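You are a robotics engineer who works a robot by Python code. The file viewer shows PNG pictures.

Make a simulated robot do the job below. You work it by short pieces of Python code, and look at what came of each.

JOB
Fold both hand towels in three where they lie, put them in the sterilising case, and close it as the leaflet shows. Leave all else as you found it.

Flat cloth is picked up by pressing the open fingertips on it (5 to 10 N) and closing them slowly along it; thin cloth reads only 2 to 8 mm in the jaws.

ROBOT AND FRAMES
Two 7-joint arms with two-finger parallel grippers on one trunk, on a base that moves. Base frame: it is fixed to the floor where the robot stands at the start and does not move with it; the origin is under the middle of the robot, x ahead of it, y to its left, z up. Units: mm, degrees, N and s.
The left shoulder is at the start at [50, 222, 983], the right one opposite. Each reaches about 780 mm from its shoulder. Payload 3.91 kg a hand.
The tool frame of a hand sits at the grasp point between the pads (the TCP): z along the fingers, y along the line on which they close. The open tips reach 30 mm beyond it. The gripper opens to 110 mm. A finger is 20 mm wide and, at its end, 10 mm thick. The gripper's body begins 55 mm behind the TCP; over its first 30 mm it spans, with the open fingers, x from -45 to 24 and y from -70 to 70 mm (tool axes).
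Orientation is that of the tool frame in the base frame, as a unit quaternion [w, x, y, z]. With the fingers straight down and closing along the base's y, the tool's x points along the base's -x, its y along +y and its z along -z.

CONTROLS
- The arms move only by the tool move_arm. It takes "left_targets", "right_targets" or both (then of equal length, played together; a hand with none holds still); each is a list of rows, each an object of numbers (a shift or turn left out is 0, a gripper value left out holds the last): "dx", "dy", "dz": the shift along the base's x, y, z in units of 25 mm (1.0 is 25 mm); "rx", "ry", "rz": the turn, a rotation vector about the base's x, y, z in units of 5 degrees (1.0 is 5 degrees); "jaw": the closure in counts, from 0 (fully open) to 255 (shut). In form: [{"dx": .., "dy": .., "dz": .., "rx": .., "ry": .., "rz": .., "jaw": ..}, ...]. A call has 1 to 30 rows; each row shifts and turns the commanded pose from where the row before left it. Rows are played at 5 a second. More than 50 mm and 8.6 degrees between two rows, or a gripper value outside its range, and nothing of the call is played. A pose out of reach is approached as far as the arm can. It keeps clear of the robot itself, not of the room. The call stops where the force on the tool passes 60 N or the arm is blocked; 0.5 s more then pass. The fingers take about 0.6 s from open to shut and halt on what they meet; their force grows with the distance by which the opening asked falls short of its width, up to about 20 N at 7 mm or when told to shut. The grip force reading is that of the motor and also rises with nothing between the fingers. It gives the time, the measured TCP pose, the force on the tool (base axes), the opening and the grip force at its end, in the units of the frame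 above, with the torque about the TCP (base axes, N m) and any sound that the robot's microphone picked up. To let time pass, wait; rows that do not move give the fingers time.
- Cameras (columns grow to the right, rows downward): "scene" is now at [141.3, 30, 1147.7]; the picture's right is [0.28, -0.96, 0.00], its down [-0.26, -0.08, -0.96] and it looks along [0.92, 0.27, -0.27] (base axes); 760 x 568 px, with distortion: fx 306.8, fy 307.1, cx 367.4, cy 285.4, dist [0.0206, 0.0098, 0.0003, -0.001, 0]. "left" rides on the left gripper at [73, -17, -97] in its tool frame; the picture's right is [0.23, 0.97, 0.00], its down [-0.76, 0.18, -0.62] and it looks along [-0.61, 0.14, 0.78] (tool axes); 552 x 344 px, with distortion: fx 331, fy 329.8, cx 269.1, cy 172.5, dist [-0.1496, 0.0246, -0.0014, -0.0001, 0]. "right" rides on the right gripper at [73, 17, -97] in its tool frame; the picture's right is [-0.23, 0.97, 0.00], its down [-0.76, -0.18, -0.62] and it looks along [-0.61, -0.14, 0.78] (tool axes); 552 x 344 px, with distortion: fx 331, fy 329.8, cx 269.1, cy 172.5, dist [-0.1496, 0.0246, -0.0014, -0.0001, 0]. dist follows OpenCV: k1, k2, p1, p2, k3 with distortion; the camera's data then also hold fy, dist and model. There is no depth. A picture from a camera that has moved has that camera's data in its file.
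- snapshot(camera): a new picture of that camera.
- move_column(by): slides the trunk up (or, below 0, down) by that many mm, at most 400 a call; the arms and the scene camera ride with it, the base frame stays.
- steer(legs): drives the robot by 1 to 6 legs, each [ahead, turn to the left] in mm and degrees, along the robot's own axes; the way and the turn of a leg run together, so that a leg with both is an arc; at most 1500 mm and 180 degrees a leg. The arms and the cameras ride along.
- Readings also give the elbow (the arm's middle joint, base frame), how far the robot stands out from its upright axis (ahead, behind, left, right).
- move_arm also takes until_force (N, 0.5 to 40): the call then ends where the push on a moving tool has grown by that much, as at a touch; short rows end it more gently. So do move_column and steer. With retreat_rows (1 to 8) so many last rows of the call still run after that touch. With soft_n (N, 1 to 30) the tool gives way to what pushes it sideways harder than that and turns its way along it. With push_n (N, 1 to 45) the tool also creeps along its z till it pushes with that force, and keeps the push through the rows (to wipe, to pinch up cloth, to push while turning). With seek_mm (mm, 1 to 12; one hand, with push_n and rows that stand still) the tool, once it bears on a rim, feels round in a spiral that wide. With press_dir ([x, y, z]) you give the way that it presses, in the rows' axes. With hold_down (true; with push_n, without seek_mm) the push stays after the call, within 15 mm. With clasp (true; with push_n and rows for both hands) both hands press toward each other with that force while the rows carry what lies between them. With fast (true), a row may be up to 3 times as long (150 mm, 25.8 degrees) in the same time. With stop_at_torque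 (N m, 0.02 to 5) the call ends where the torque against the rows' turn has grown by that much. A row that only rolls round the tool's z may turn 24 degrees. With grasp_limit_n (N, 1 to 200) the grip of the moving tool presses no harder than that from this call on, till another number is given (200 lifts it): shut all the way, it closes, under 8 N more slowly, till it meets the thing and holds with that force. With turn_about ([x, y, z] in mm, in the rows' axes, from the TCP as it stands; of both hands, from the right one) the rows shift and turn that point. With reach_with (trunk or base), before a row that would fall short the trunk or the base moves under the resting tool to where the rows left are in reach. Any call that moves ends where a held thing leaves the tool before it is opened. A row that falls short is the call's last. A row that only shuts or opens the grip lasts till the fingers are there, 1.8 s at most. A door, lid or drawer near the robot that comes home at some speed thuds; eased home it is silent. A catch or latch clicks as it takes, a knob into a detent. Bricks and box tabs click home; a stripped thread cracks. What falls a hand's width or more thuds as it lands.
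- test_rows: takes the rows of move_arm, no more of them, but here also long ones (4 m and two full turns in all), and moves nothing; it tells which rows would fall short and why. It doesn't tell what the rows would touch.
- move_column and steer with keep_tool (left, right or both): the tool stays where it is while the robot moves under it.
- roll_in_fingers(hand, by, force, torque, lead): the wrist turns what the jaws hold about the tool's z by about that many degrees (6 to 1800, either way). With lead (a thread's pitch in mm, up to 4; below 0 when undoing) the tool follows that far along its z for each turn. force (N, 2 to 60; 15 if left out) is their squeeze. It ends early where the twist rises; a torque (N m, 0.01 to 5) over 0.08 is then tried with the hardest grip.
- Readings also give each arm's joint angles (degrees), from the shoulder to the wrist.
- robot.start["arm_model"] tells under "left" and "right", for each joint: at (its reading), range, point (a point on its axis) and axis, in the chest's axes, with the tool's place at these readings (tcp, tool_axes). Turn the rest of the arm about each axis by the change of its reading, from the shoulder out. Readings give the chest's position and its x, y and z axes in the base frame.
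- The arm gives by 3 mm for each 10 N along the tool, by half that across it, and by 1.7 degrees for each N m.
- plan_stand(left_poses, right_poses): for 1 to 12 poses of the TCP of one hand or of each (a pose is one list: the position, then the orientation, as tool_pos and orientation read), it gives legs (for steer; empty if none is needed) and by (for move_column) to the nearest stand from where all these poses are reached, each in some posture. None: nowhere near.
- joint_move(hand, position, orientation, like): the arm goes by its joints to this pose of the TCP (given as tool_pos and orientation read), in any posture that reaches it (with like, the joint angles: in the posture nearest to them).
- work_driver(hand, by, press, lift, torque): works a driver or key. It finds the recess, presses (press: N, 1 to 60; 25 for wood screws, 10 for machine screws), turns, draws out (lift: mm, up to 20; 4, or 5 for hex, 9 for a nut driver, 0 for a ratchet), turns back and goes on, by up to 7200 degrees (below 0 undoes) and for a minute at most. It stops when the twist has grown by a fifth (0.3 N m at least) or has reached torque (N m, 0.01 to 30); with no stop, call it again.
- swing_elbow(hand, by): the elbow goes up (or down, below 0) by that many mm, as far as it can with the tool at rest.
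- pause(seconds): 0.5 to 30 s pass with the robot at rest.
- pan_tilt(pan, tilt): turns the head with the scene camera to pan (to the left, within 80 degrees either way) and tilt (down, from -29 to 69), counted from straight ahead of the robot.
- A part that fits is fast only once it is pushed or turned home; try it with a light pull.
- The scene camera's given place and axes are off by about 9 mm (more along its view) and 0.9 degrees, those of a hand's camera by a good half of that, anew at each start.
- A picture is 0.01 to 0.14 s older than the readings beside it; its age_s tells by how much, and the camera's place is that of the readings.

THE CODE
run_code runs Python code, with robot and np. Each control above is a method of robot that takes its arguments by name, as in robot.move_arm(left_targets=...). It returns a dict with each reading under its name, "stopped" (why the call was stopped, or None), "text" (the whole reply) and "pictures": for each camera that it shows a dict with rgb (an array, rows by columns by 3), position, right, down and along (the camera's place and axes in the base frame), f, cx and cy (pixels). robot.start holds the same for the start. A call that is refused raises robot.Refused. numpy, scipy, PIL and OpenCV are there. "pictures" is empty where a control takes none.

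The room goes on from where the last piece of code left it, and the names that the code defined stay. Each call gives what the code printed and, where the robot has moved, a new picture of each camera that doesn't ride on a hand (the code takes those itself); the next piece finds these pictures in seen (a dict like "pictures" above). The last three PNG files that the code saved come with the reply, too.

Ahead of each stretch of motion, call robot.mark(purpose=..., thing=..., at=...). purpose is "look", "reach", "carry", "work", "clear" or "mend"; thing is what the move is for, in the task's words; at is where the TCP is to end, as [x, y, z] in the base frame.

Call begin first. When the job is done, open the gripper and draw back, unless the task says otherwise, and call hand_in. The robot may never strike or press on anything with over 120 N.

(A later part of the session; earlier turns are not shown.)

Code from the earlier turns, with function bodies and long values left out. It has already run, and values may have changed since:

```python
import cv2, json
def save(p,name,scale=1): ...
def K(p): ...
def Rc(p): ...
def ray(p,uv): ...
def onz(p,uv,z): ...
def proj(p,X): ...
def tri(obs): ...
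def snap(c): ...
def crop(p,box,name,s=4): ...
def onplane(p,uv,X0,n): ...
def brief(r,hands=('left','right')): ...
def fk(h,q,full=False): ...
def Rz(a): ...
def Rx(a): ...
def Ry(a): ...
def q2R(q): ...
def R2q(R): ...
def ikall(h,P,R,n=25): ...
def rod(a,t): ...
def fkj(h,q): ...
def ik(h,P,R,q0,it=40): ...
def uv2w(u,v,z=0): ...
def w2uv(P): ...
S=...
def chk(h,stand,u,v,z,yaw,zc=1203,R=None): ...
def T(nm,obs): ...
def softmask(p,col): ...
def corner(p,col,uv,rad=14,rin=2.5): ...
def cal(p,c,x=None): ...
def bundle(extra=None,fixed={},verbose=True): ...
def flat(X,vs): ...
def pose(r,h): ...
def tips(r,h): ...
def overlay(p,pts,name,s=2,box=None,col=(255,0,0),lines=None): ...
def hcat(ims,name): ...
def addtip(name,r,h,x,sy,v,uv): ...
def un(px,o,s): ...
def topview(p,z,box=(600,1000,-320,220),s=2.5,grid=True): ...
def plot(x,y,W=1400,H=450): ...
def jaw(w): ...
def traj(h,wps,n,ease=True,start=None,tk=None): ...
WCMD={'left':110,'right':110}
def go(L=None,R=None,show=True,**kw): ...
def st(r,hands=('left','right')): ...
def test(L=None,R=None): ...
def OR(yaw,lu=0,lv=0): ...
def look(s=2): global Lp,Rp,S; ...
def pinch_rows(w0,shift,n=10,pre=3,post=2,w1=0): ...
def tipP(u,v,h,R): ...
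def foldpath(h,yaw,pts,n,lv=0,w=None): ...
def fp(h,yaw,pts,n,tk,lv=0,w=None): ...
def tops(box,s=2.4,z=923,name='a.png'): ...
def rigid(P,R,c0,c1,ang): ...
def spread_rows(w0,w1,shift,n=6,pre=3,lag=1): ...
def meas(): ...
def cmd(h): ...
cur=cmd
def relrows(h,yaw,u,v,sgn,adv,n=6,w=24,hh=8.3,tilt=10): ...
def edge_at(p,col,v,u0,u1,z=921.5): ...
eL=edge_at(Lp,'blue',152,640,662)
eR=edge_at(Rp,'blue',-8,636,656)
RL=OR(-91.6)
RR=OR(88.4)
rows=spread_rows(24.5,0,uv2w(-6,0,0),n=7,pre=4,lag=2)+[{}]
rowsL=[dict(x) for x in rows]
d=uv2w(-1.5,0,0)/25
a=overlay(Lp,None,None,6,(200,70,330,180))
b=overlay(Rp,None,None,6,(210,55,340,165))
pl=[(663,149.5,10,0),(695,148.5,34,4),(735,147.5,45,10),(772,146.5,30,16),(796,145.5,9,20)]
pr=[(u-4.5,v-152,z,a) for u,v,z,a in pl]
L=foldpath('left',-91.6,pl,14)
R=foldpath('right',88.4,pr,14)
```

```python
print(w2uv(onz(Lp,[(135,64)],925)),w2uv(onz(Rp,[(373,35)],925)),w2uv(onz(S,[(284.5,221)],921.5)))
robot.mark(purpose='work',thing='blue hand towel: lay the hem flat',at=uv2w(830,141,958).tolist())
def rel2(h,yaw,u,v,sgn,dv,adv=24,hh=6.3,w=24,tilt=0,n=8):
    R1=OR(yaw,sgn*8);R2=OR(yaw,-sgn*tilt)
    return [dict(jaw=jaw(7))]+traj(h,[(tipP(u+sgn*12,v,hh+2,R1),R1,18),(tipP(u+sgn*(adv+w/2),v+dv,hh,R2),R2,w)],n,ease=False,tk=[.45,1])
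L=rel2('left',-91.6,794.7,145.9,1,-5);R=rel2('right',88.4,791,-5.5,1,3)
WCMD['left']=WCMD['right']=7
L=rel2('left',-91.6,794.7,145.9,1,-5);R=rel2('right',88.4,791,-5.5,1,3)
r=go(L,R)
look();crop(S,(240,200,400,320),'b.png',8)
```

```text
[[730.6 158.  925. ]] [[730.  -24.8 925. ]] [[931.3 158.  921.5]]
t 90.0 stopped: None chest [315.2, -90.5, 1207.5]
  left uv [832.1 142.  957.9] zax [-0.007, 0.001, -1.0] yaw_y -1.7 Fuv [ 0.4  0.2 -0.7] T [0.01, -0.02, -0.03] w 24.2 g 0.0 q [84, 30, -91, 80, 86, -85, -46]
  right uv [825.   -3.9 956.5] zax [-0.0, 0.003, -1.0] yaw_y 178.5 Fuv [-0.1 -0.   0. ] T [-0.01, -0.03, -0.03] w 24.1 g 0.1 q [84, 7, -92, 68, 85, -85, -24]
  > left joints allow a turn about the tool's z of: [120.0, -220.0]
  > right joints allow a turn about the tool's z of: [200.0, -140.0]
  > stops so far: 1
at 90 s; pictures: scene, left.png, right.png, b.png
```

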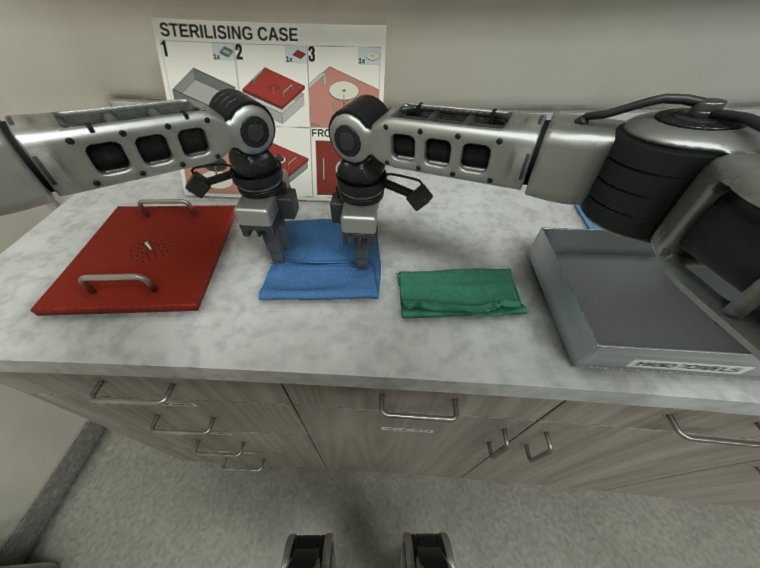

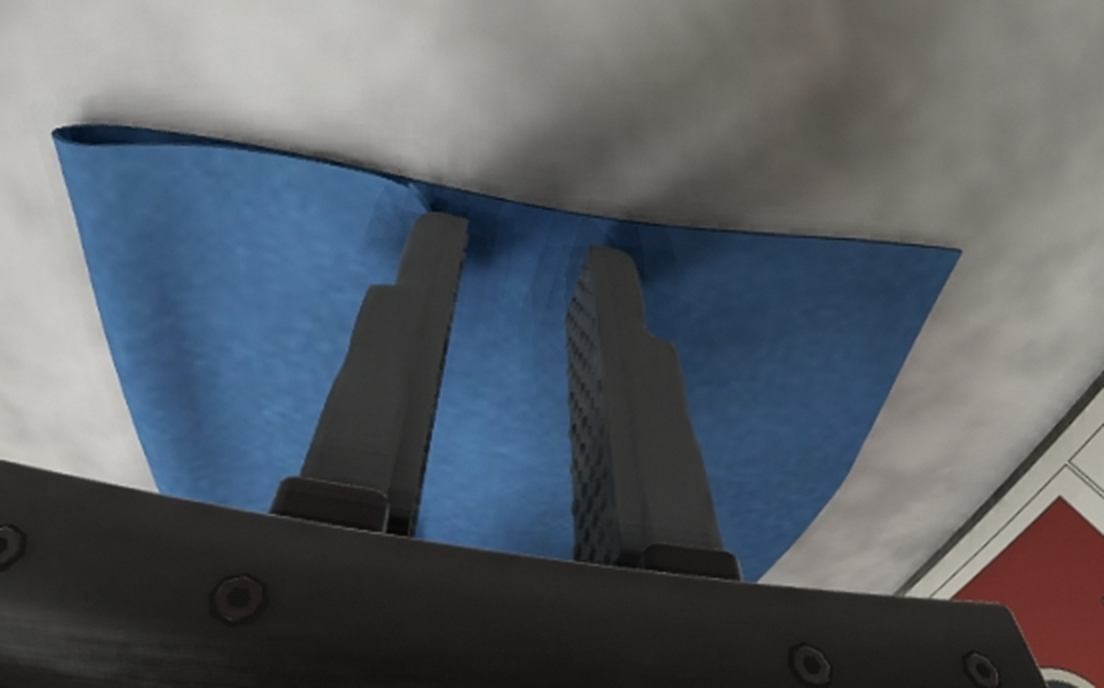

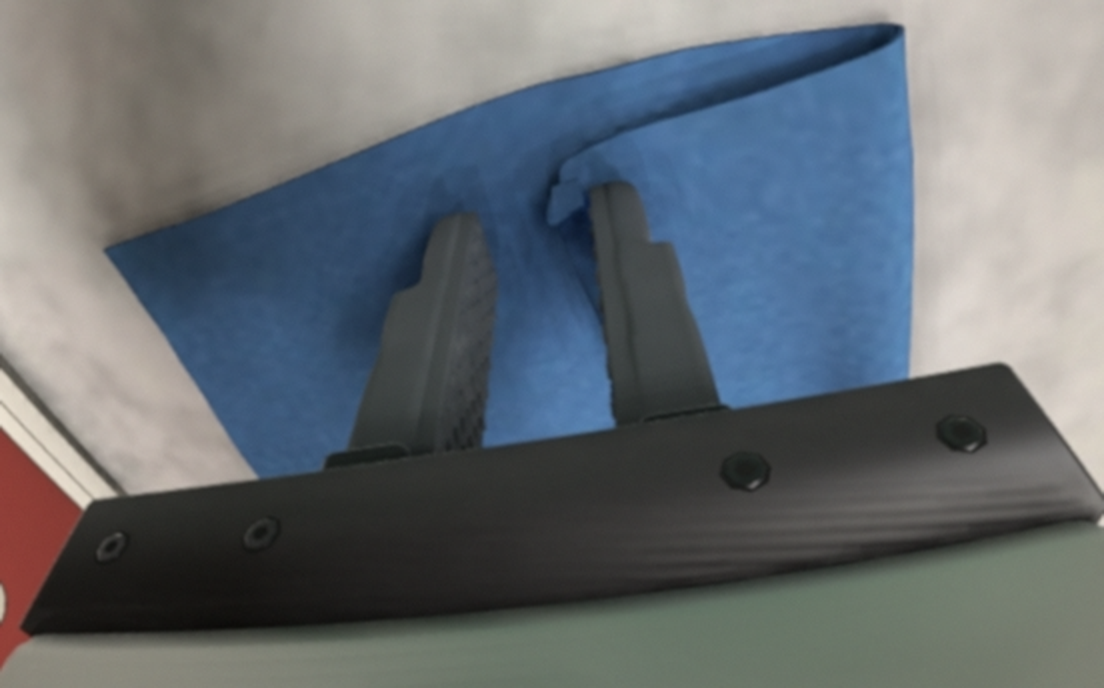

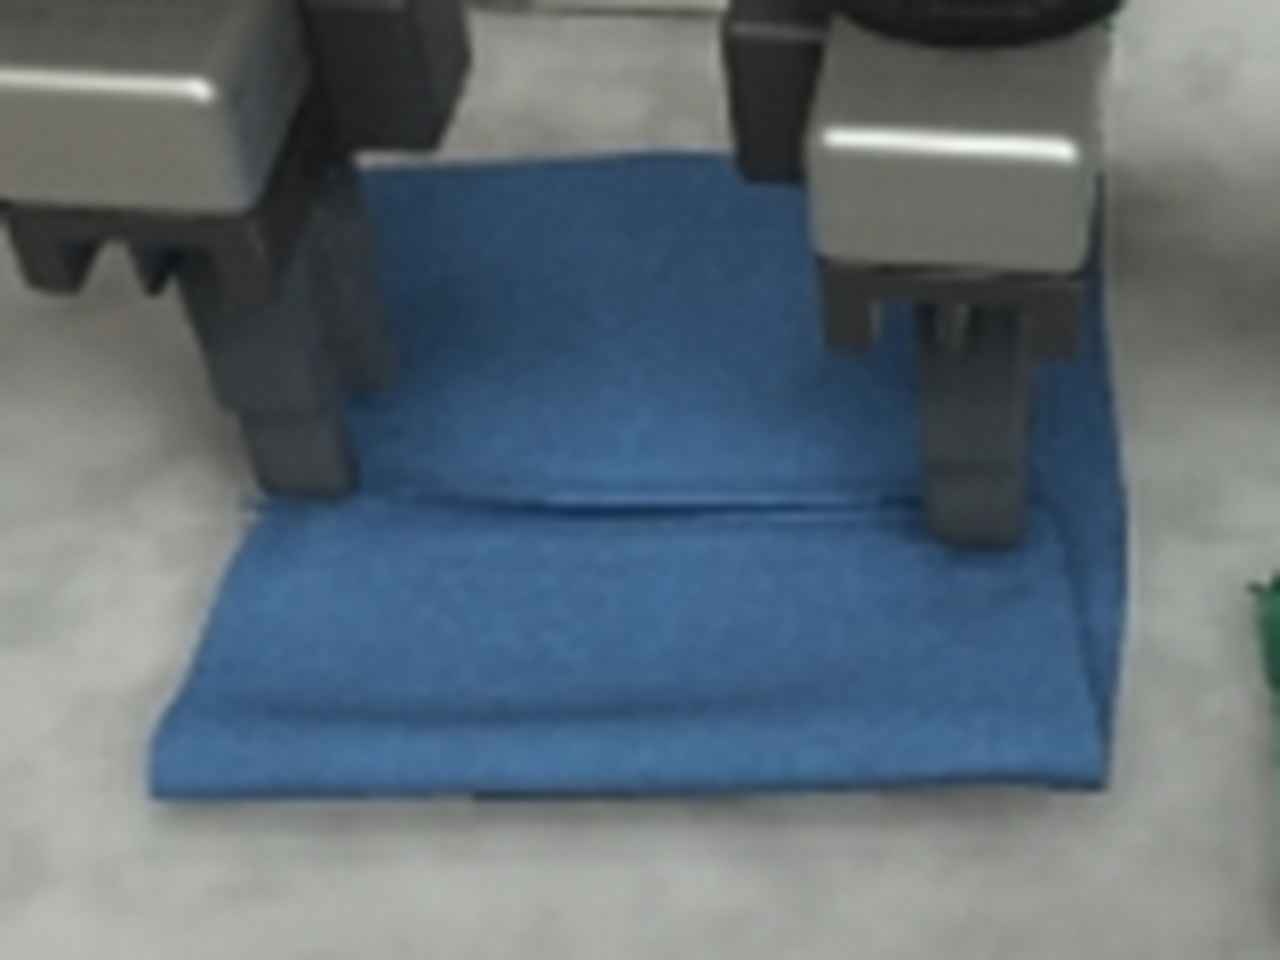

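```python
print(w2uv(onz(Lp,[(26,66),(480,125.5),(210,95)],922)),w2uv(onz(Rp,[(452,15),(52,124),(276,100)],922)))
print(w2uv(onz(S,[(258.5,299),(378.5,298)],921.5)))
print([edge_at(Lp,'blue',v,920,950) for v in (152,140,130)],[edge_at(Rp,'blue',v,920,955) for v in (-22,-12,-2)])
tops((700,960,-60,190),2.3,z=922,name='t.png')
```

```text
[[730.5 152.1 922. ]
 [930.2 164.9 922. ]
 [810.3 152.5 922. ]] [[741.  -32.3 922. ]
 [934.9 -27.5 922. ]
 [820.3 -10.4 922. ]]
[[733.7 155.2 921.5]
 [745.  -35.6 921.5]]
[np.float64(932.25), np.float64(933.75), np.float64(935.0)] [np.float64(936.25), np.float64(936.25), np.float64(936.0)]
at 90 s; pictures: t.png
```

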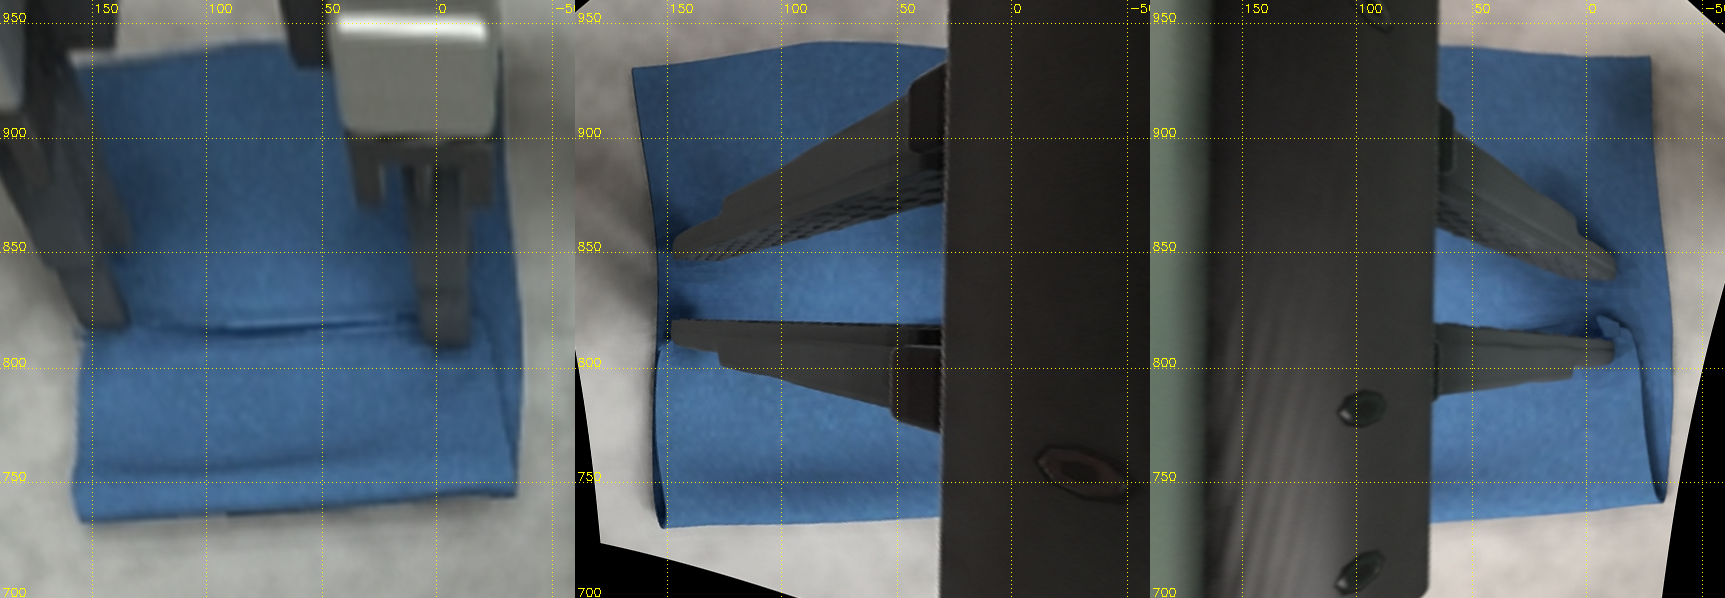

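```python
Pl,Rl=cur('left');Pr,Rr=cur('right')
for lv in (0,-5,-8,-11):
    RL=OR(-87.5);RR=OR(91.5,0,lv)
    L=traj('left',[(Pl+uv2w(6,0,10),Rl,24),(uv2w(908,146,968),RL,24.5),(uv2w(921.7,146,953.5),RL,24.5)],10,tk=[.2,.72,1])
    R=traj('right',[(Pr+uv2w(4,0,12),Rr,24),(tipP(911,-8,18,RR),RR,24.5),(tipP(924.7,-8,2+10*np.sin(np.radians(-lv)),RR),RR,24.5)],10,tk=[.2,.72,1])
    print(lv);test(L,R)
```

```text
0
right hand would fall short: row 8, 9 (row 8: the arm is stretched; short by 4.0 mm and 0.0 degrees; no clear posture reaches the last pose from here; it does with the base 100.0 mm ahead and 0.0 to the left; it does with the tool turned by [-4.0, -30.0, 0.0] degrees about the base axes; with reach_with the robot looks for a place from which the rows are in reach)
-5
every row is in reach
-8
every row is in reach
-11
every row is in reach
at 90 s; pictures: scene
```

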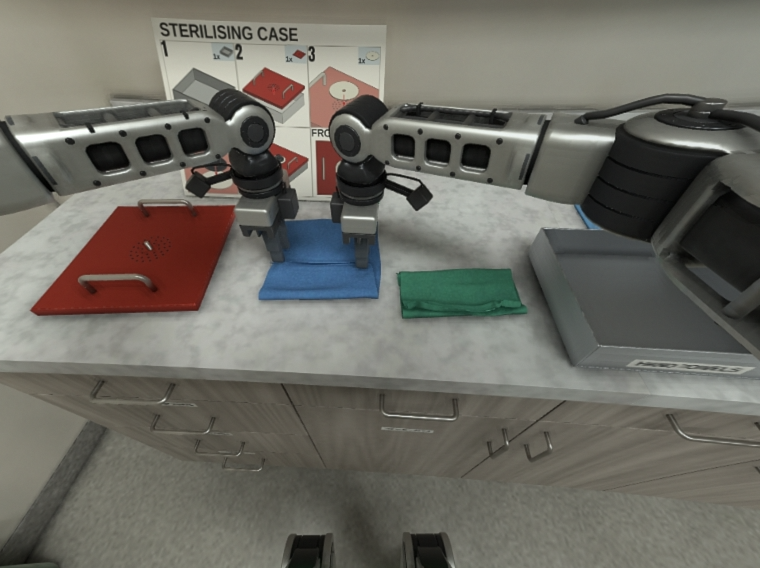

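```python
lv=-7;RL=OR(-87);RR=OR(91.5,0,lv)
L=traj('left',[(Pl+uv2w(6,0,10),Rl,24),(uv2w(908,146,968),RL,24.5),(uv2w(921.7,146,954),RL,24.5)],10,tk=[.2,.72,1])
R=traj('right',[(Pr+uv2w(4,0,12),Rr,24),(tipP(911,-8,18,RR),RR,24.5),(tipP(924.7,-8,3.8,RR),RR,24.5)],10,tk=[.2,.72,1])
robot.mark(purpose='reach',thing='blue hand towel, far corners',at=uv2w(921.7,146,952).tolist())
r=go(L,R);look();crop(S,(240,200,400,320),'b.png',8)
```

```text
t 92.3 stopped: None chest [317.7, -88.8, 1205.1]
  left uv [921.  145.  953.8] zax [0.002, -0.001, -1.0] yaw_y 3.0 Fuv [ 0.2  0.5 -0.8] T [-0.03, -0.03, 0.0] w 24.2 g 0.2 q [84, 13, -90, 41, 87, -84, -62]
  right uv [925.4 -12.  955.7] zax [-0.002, 0.122, -0.993] yaw_y -178.7 Fuv [ 0.5 -1.   0.2] T [-0.01, -0.02, -0.01] w 24.1 g 0.0 q [83, -10, -85, 19, 88, -82, -60]
  > left joints allow a turn about the tool's z of: [110.0, -230.0]
  > right joints allow a turn about the tool's z of: [240.0, -110.0]
  > stops so far: 1
at 92 s; pictures: scene, left.png, right.png, b.png
```

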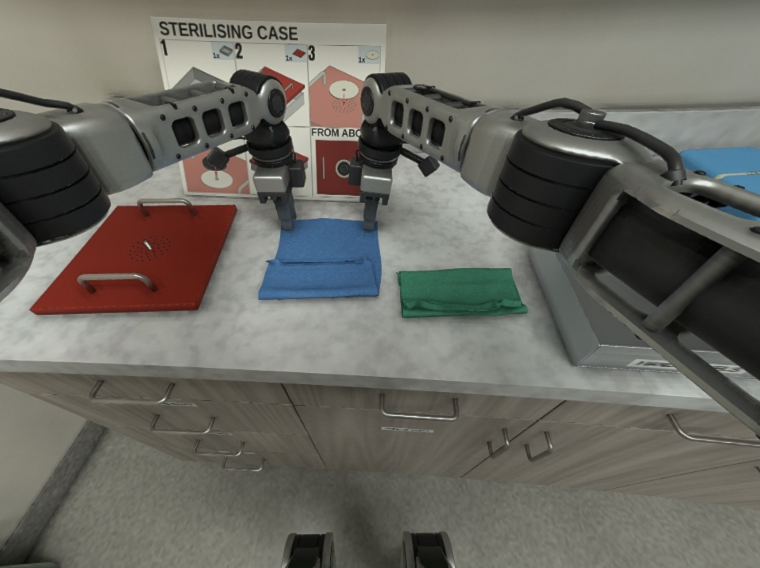

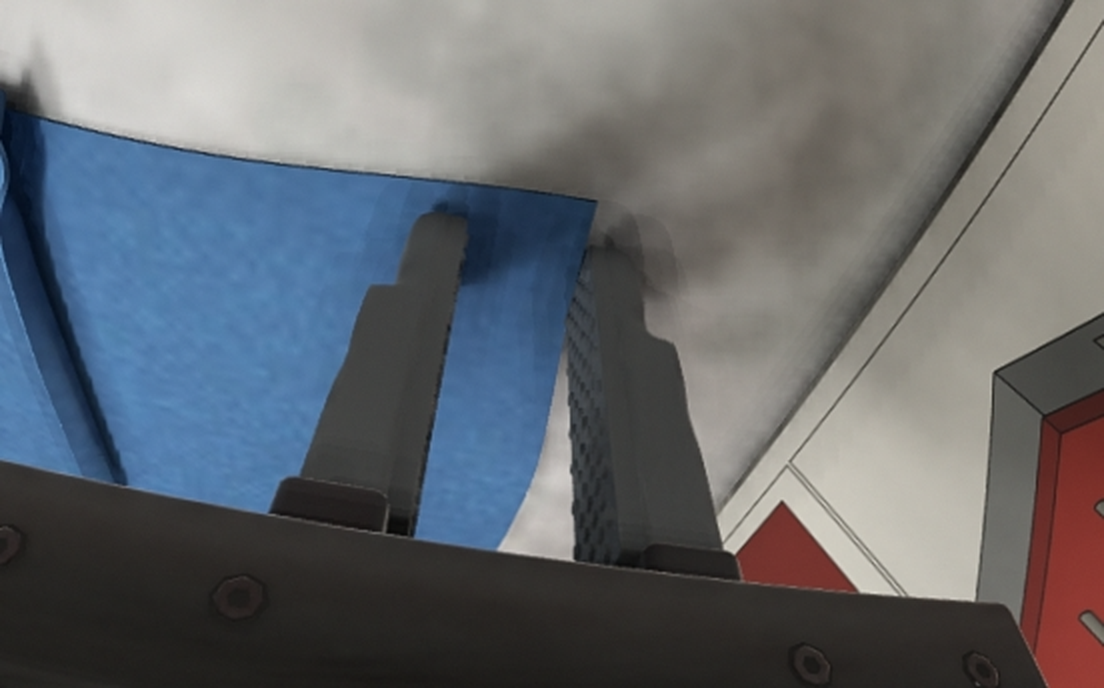

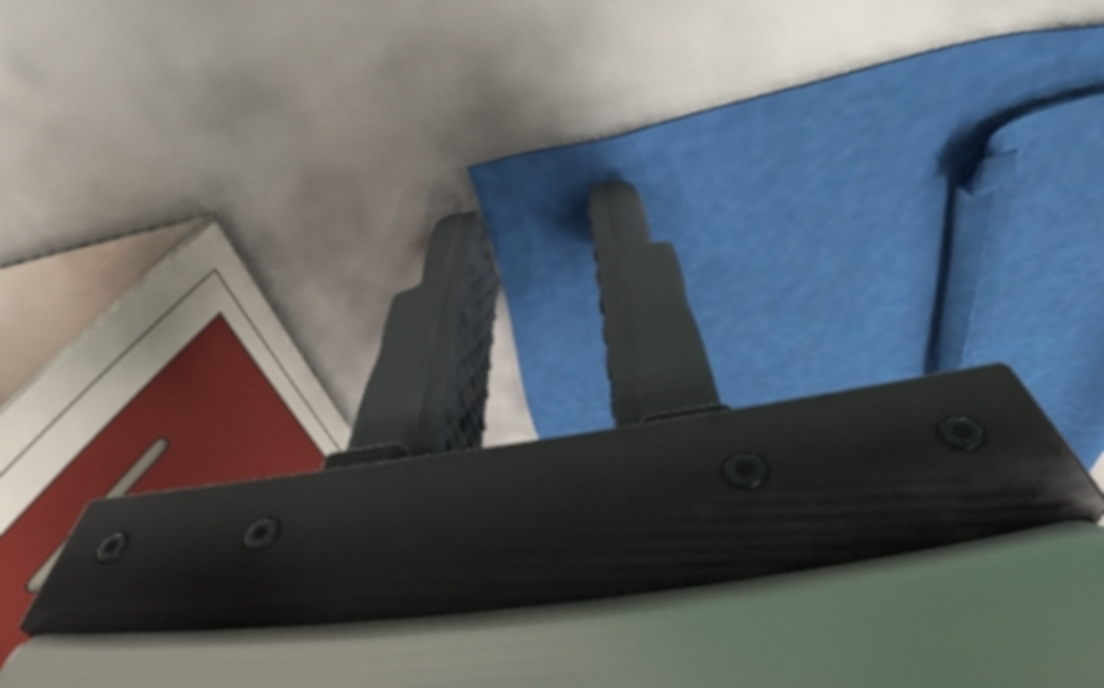

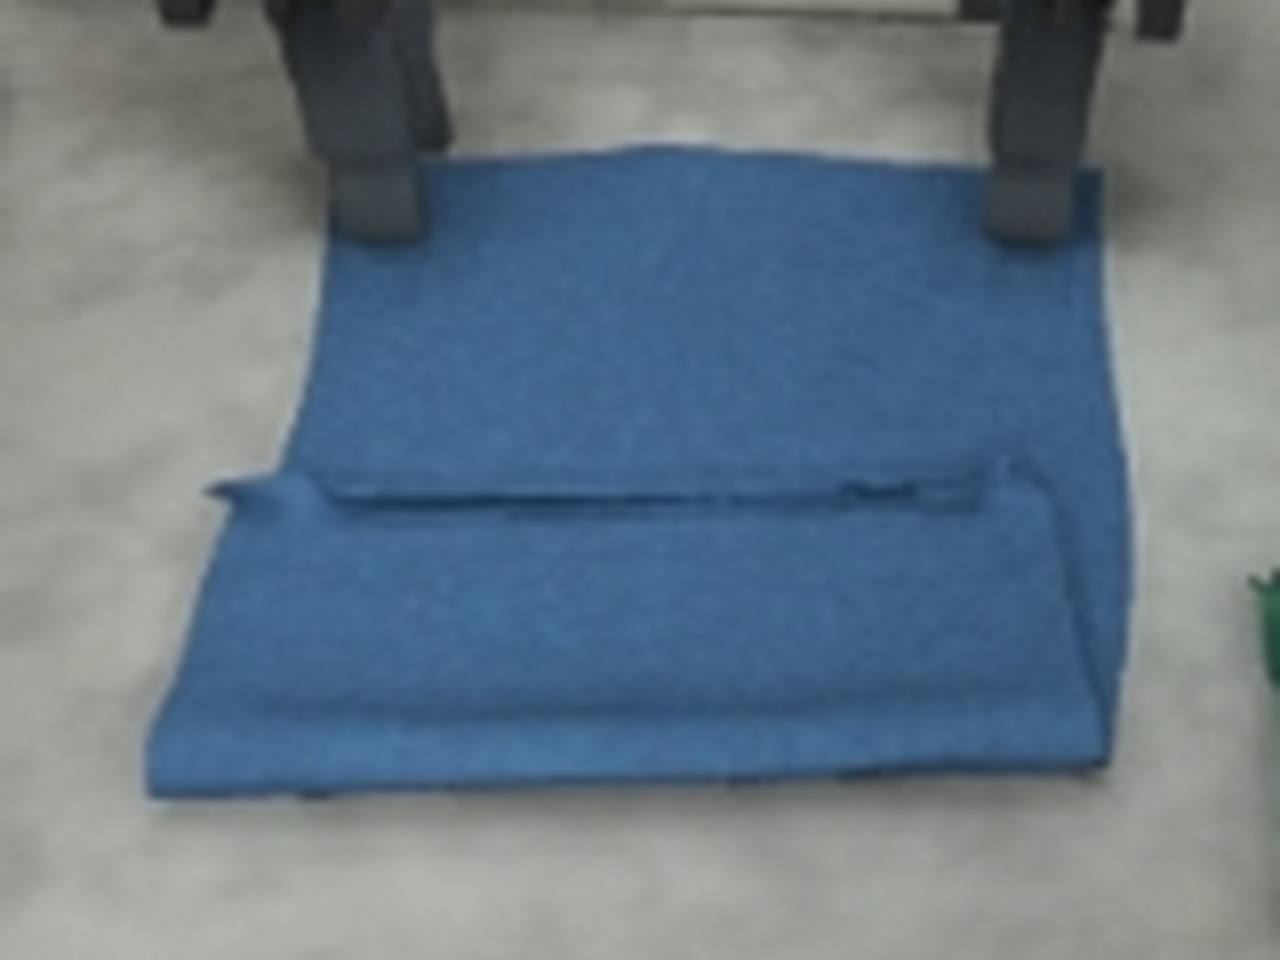

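```python
robot.mark(purpose='work',thing='blue hand towel: pinch the far hem',at=uv2w(913,145,951).tolist())
rows=spread_rows(24.5,0,uv2w(-8,-0.3,0),n=7,pre=5,lag=2)+[{}]
r=go(rows,rows,push_n=7)
look();a=overlay(Lp,None,None,6,(200,70,330,180));b=overlay(Rp,None,None,6,(210,55,340,165));hcat([a,b],'t.png')
f1=w2uv(onz(S,[(258.5,299),(378.5,296)],921.5));print(f1)
```

```text
t 96.0 stopped: None chest [315.4, -90.2, 1206.1]
  left uv [913.9 145.  950.9] zax [0.014, -0.001, -1.0] yaw_y 3.0 Fuv [ 1.5 -0.7  7.2] T [0.0, 0.02, 0.02] w 1.8 g 20.3 q [83, 15, -90, 46, 86, -84, -60]
  right uv [919.1 -11.4 952. ] zax [0.005, 0.124, -0.992] yaw_y -178.6 Fuv [0.9 0.6 7.9] T [0.0, -0.01, 0.02] w 2.5 g 20.3 q [82, -6, -85, 27, 87, -81, -56]
  > left joints allow a turn about the tool's z of: [110.0, -230.0]
  > right joints allow a turn about the tool's z of: [220.0, -110.0]
  > stops so far: 1
[[732.6 154.7 921.5]
 [747.8 -35.6 921.5]]
at 96 s; pictures: scene, left.png, right.png, t.png
```

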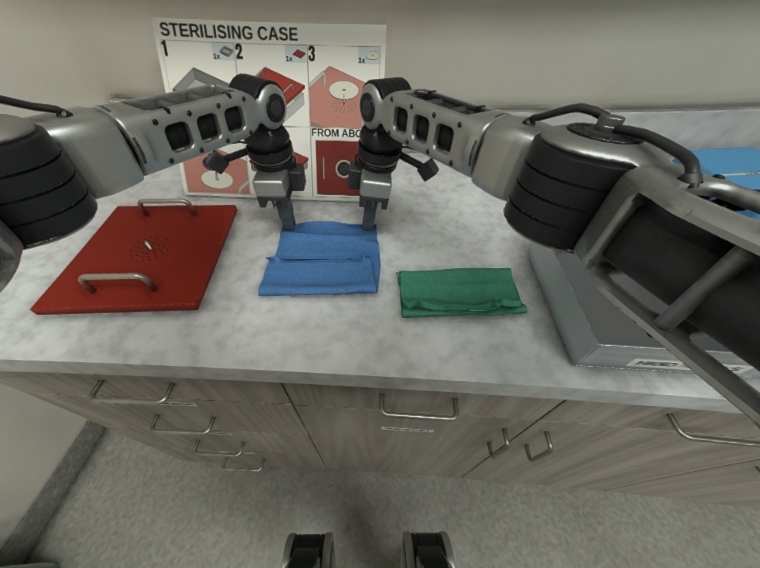

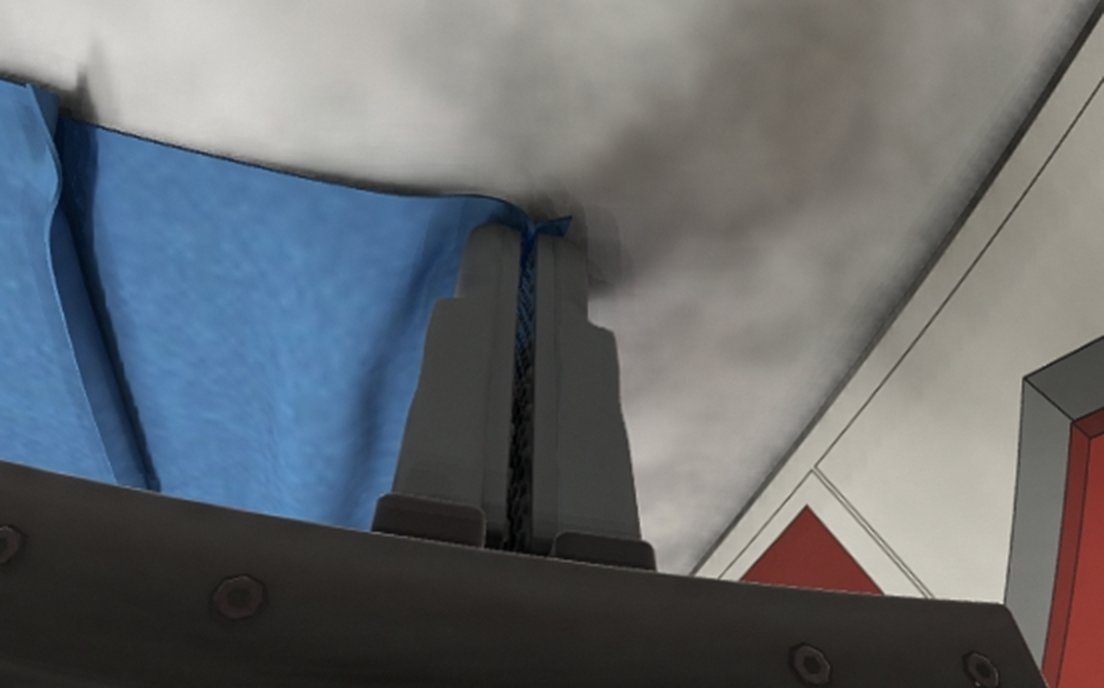

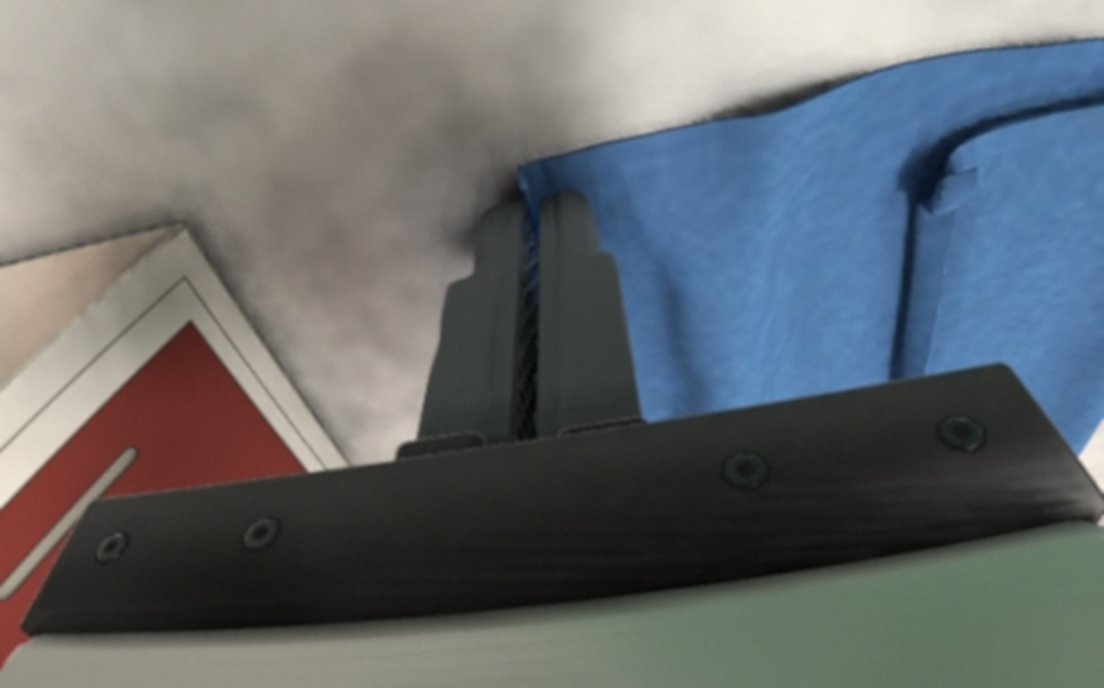

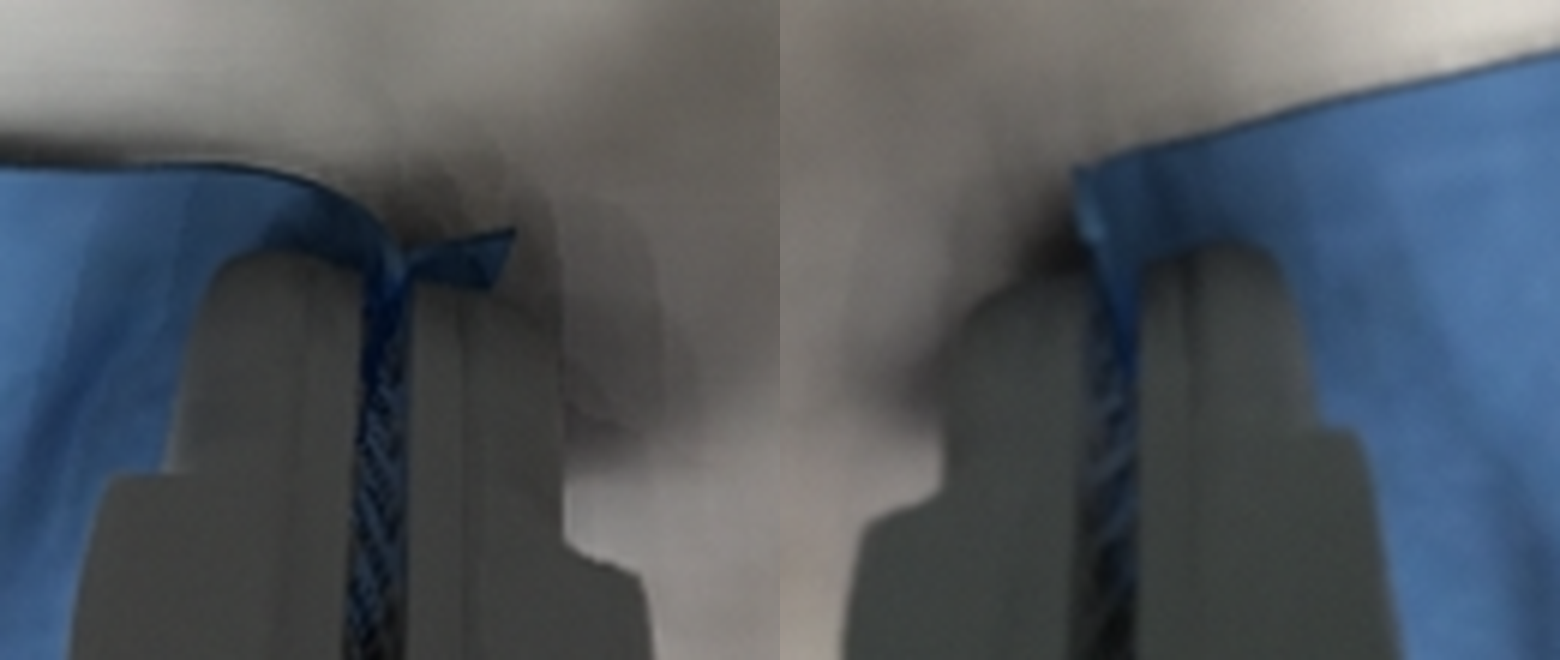

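```python
def fpath(h,pts,n):
    return traj(h,[(tipP(u,v,z,OR(yw,lu,lv)),OR(yw,lu,lv)) for u,v,z,yw,lu,lv in pts],n)
pl=[(909,144.5,11,-87,0,0),(877,142.5,36,-86.5,-4,0),(836,140,48,-86,-10,0),(795,137.5,33,-85,-16,0),(768,135.5,11,-84.5,-20,0)]
pr=[(914,-7.5,12,91.5,0,-7),(885,-9,36,92.5,-4,-5),(848,-11,48,93.5,-10,-3),(811,-13,33,95,-16,-1),(785,-14.5,11,95.5,-20,0)]
L=fpath('left',pl,14);R=fpath('right',pr,14)
test(L,R)
robot.mark(purpose='work',thing='blue hand towel: fold the far third over',at=tipP(768,135.5,11,OR(-84.5,-20)).tolist())
r=go(L,R)
look();crop(S,(240,220,400,330),'b.png',8)
```

```text
every row is in reach
t 99.2 stopped: None chest [316.0, -89.8, 1208.1]
  left uv [757.3 137.3 960.2] zax [0.334, 0.0, -0.942] yaw_y 5.9 Fuv [-0.4 -0.3  1. ] T [-0.05, -0.01, 0.01] w 1.7 g 19.9 q [82, 46, -94, 117, 62, -77, -12]
  right uv [774.3 -14.2 960.4] zax [0.338, -0.005, -0.941] yaw_y -174.0 Fuv [-0.7 -0.2 -0.7] T [0.06, 0.0, 0.05] w 2.5 g 19.6 q [84, 15, -97, 99, 63, -83, -4]
  > left joints allow a turn about the tool's z of: [170.0, -220.0]
  > right joints allow a turn about the tool's z of: [220.0, -170.0]
  > stops so far: 1
at 99 s; pictures: scene, left.png, right.png, b.png
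```

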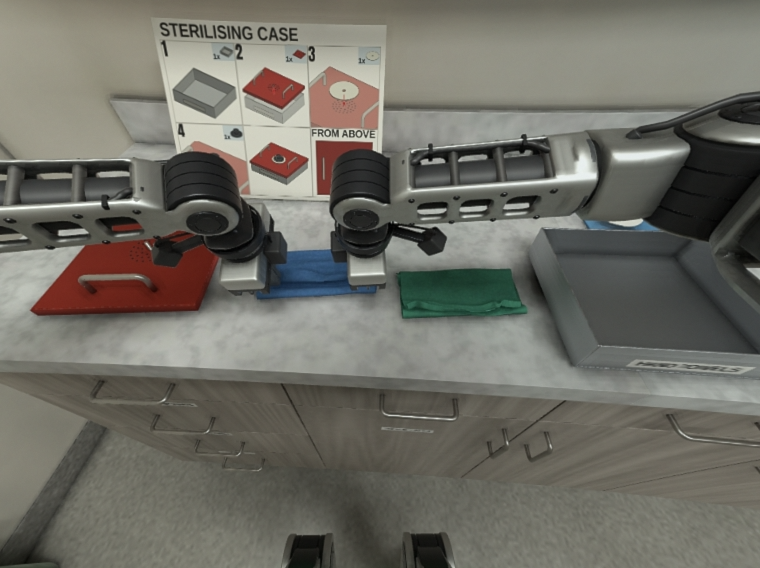

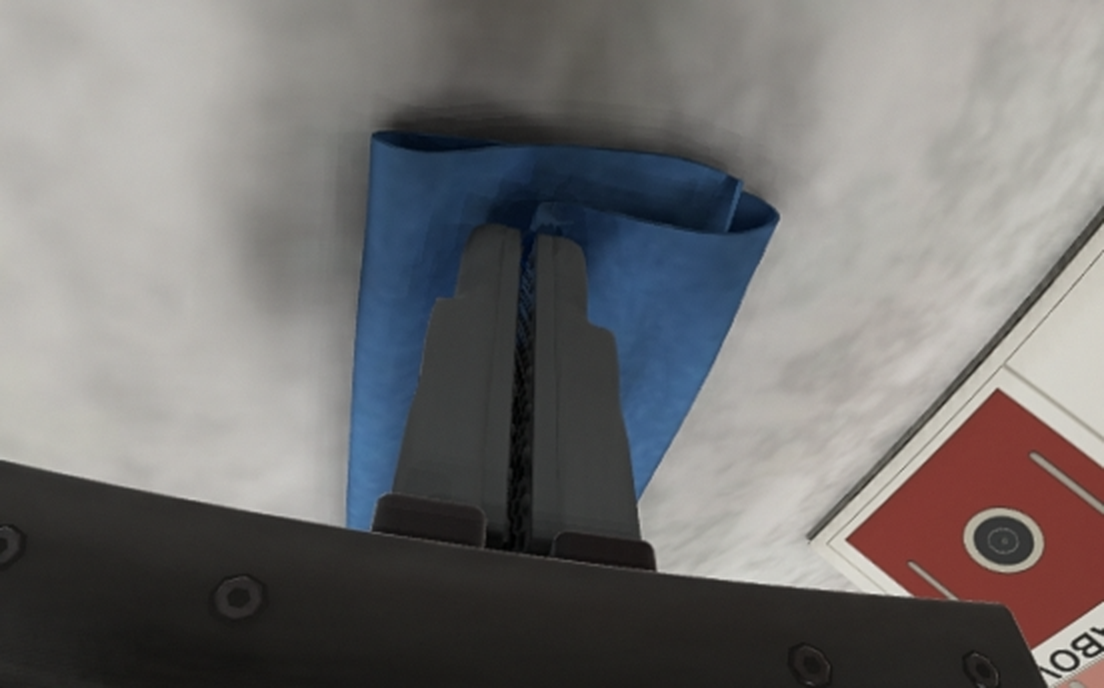

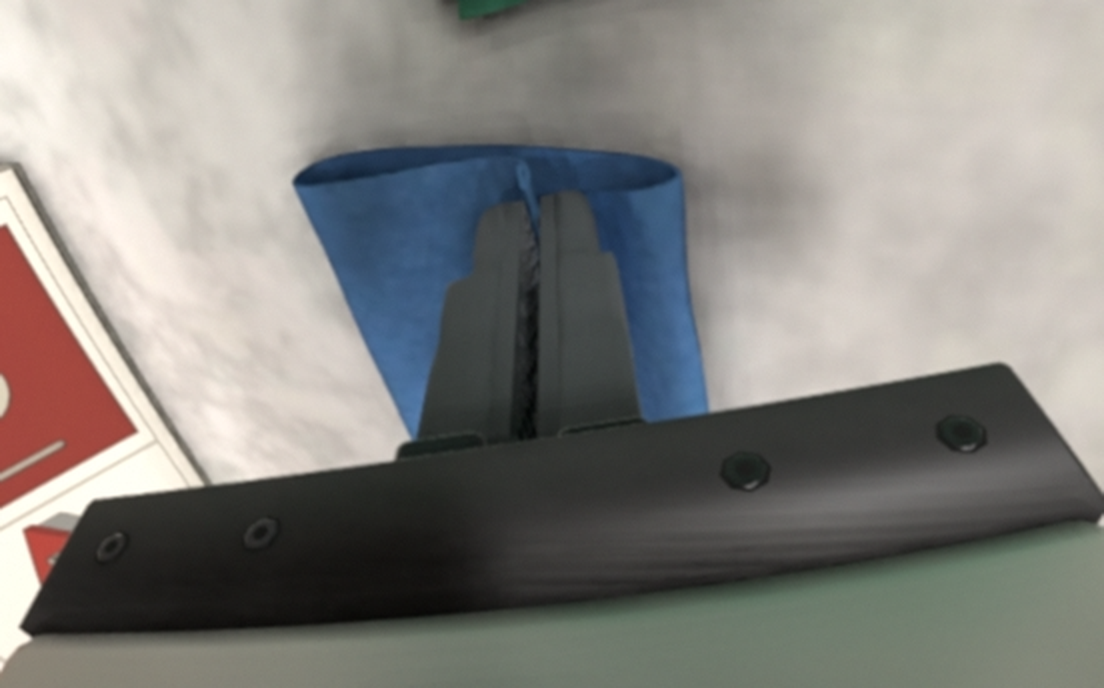

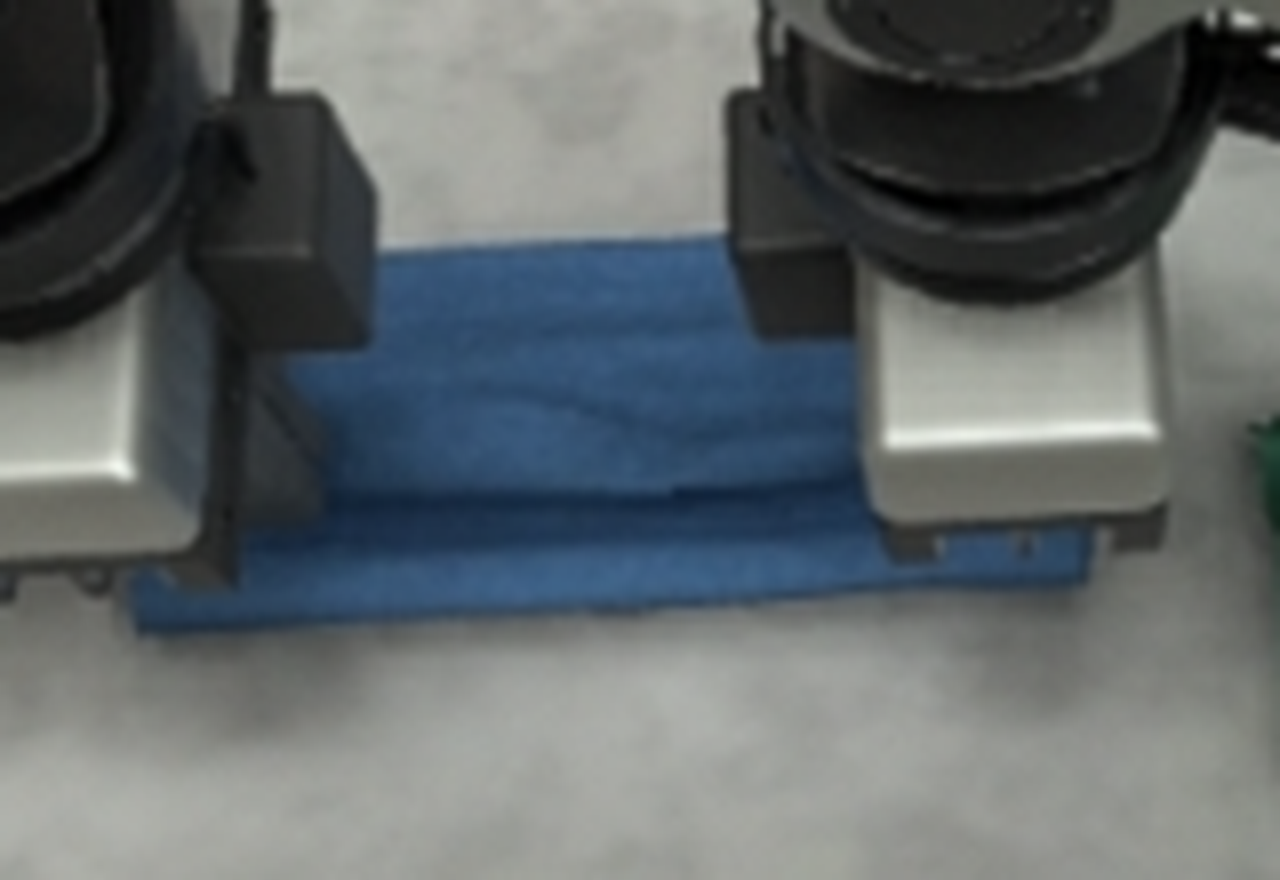

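```python
print(w2uv(onz(Lp,[(186,68),(389,108)],925)),w2uv(onz(Rp,[(340,87),(147,92)],925)))
robot.mark(purpose='work',thing='blue hand towel: lay the hem flat',at=uv2w(736,127,961).tolist())
WCMD['left']=WCMD['right']=7
L=rel2('left',-84.5,767.3,137.3,-1,-12,adv=24,hh=10,tilt=8);R=rel2('right',95.5,784.4,-14.3,-1,6,adv=26,hh=10,tilt=8)
test(L,R)
r=go(L,R)
look();crop(S,(240,220,400,330),'b.png',8)
```

```text
[[733.5 159.  925. ]
 [835.5 156.5 925. ]] [[752.6 -29.2 925. ]
 [856.4 -23.1 925. ]]
every row is in reach
t 101.9 stopped: None chest [316.0, -89.9, 1208.3]
  left uv [735.4 123.8 961.2] zax [-0.145, -0.001, -0.989] yaw_y 5.4 Fuv [ 0.1  0.4 -0.8] T [0.01, 0.02, -0.01] w 23.7 g 0.1 q [83, 37, -92, 100, 91, -89, -25]
  right uv [749.9  -8.6 959.6] zax [-0.144, 0.003, -0.99] yaw_y -174.4 Fuv [ 0.1 -0.3  0.1] T [0.0, -0.05, -0.03] w 24.8 g 0.1 q [81, 12, -89, 83, 89, -90, -21]
  > left joints allow a turn about the tool's z of: [140.0, -190.0]
  > right joints allow a turn about the tool's z of: [190.0, -150.0]
  > stops so far: 1
at 102 s; pictures: scene, left.png, right.png, b.png
```

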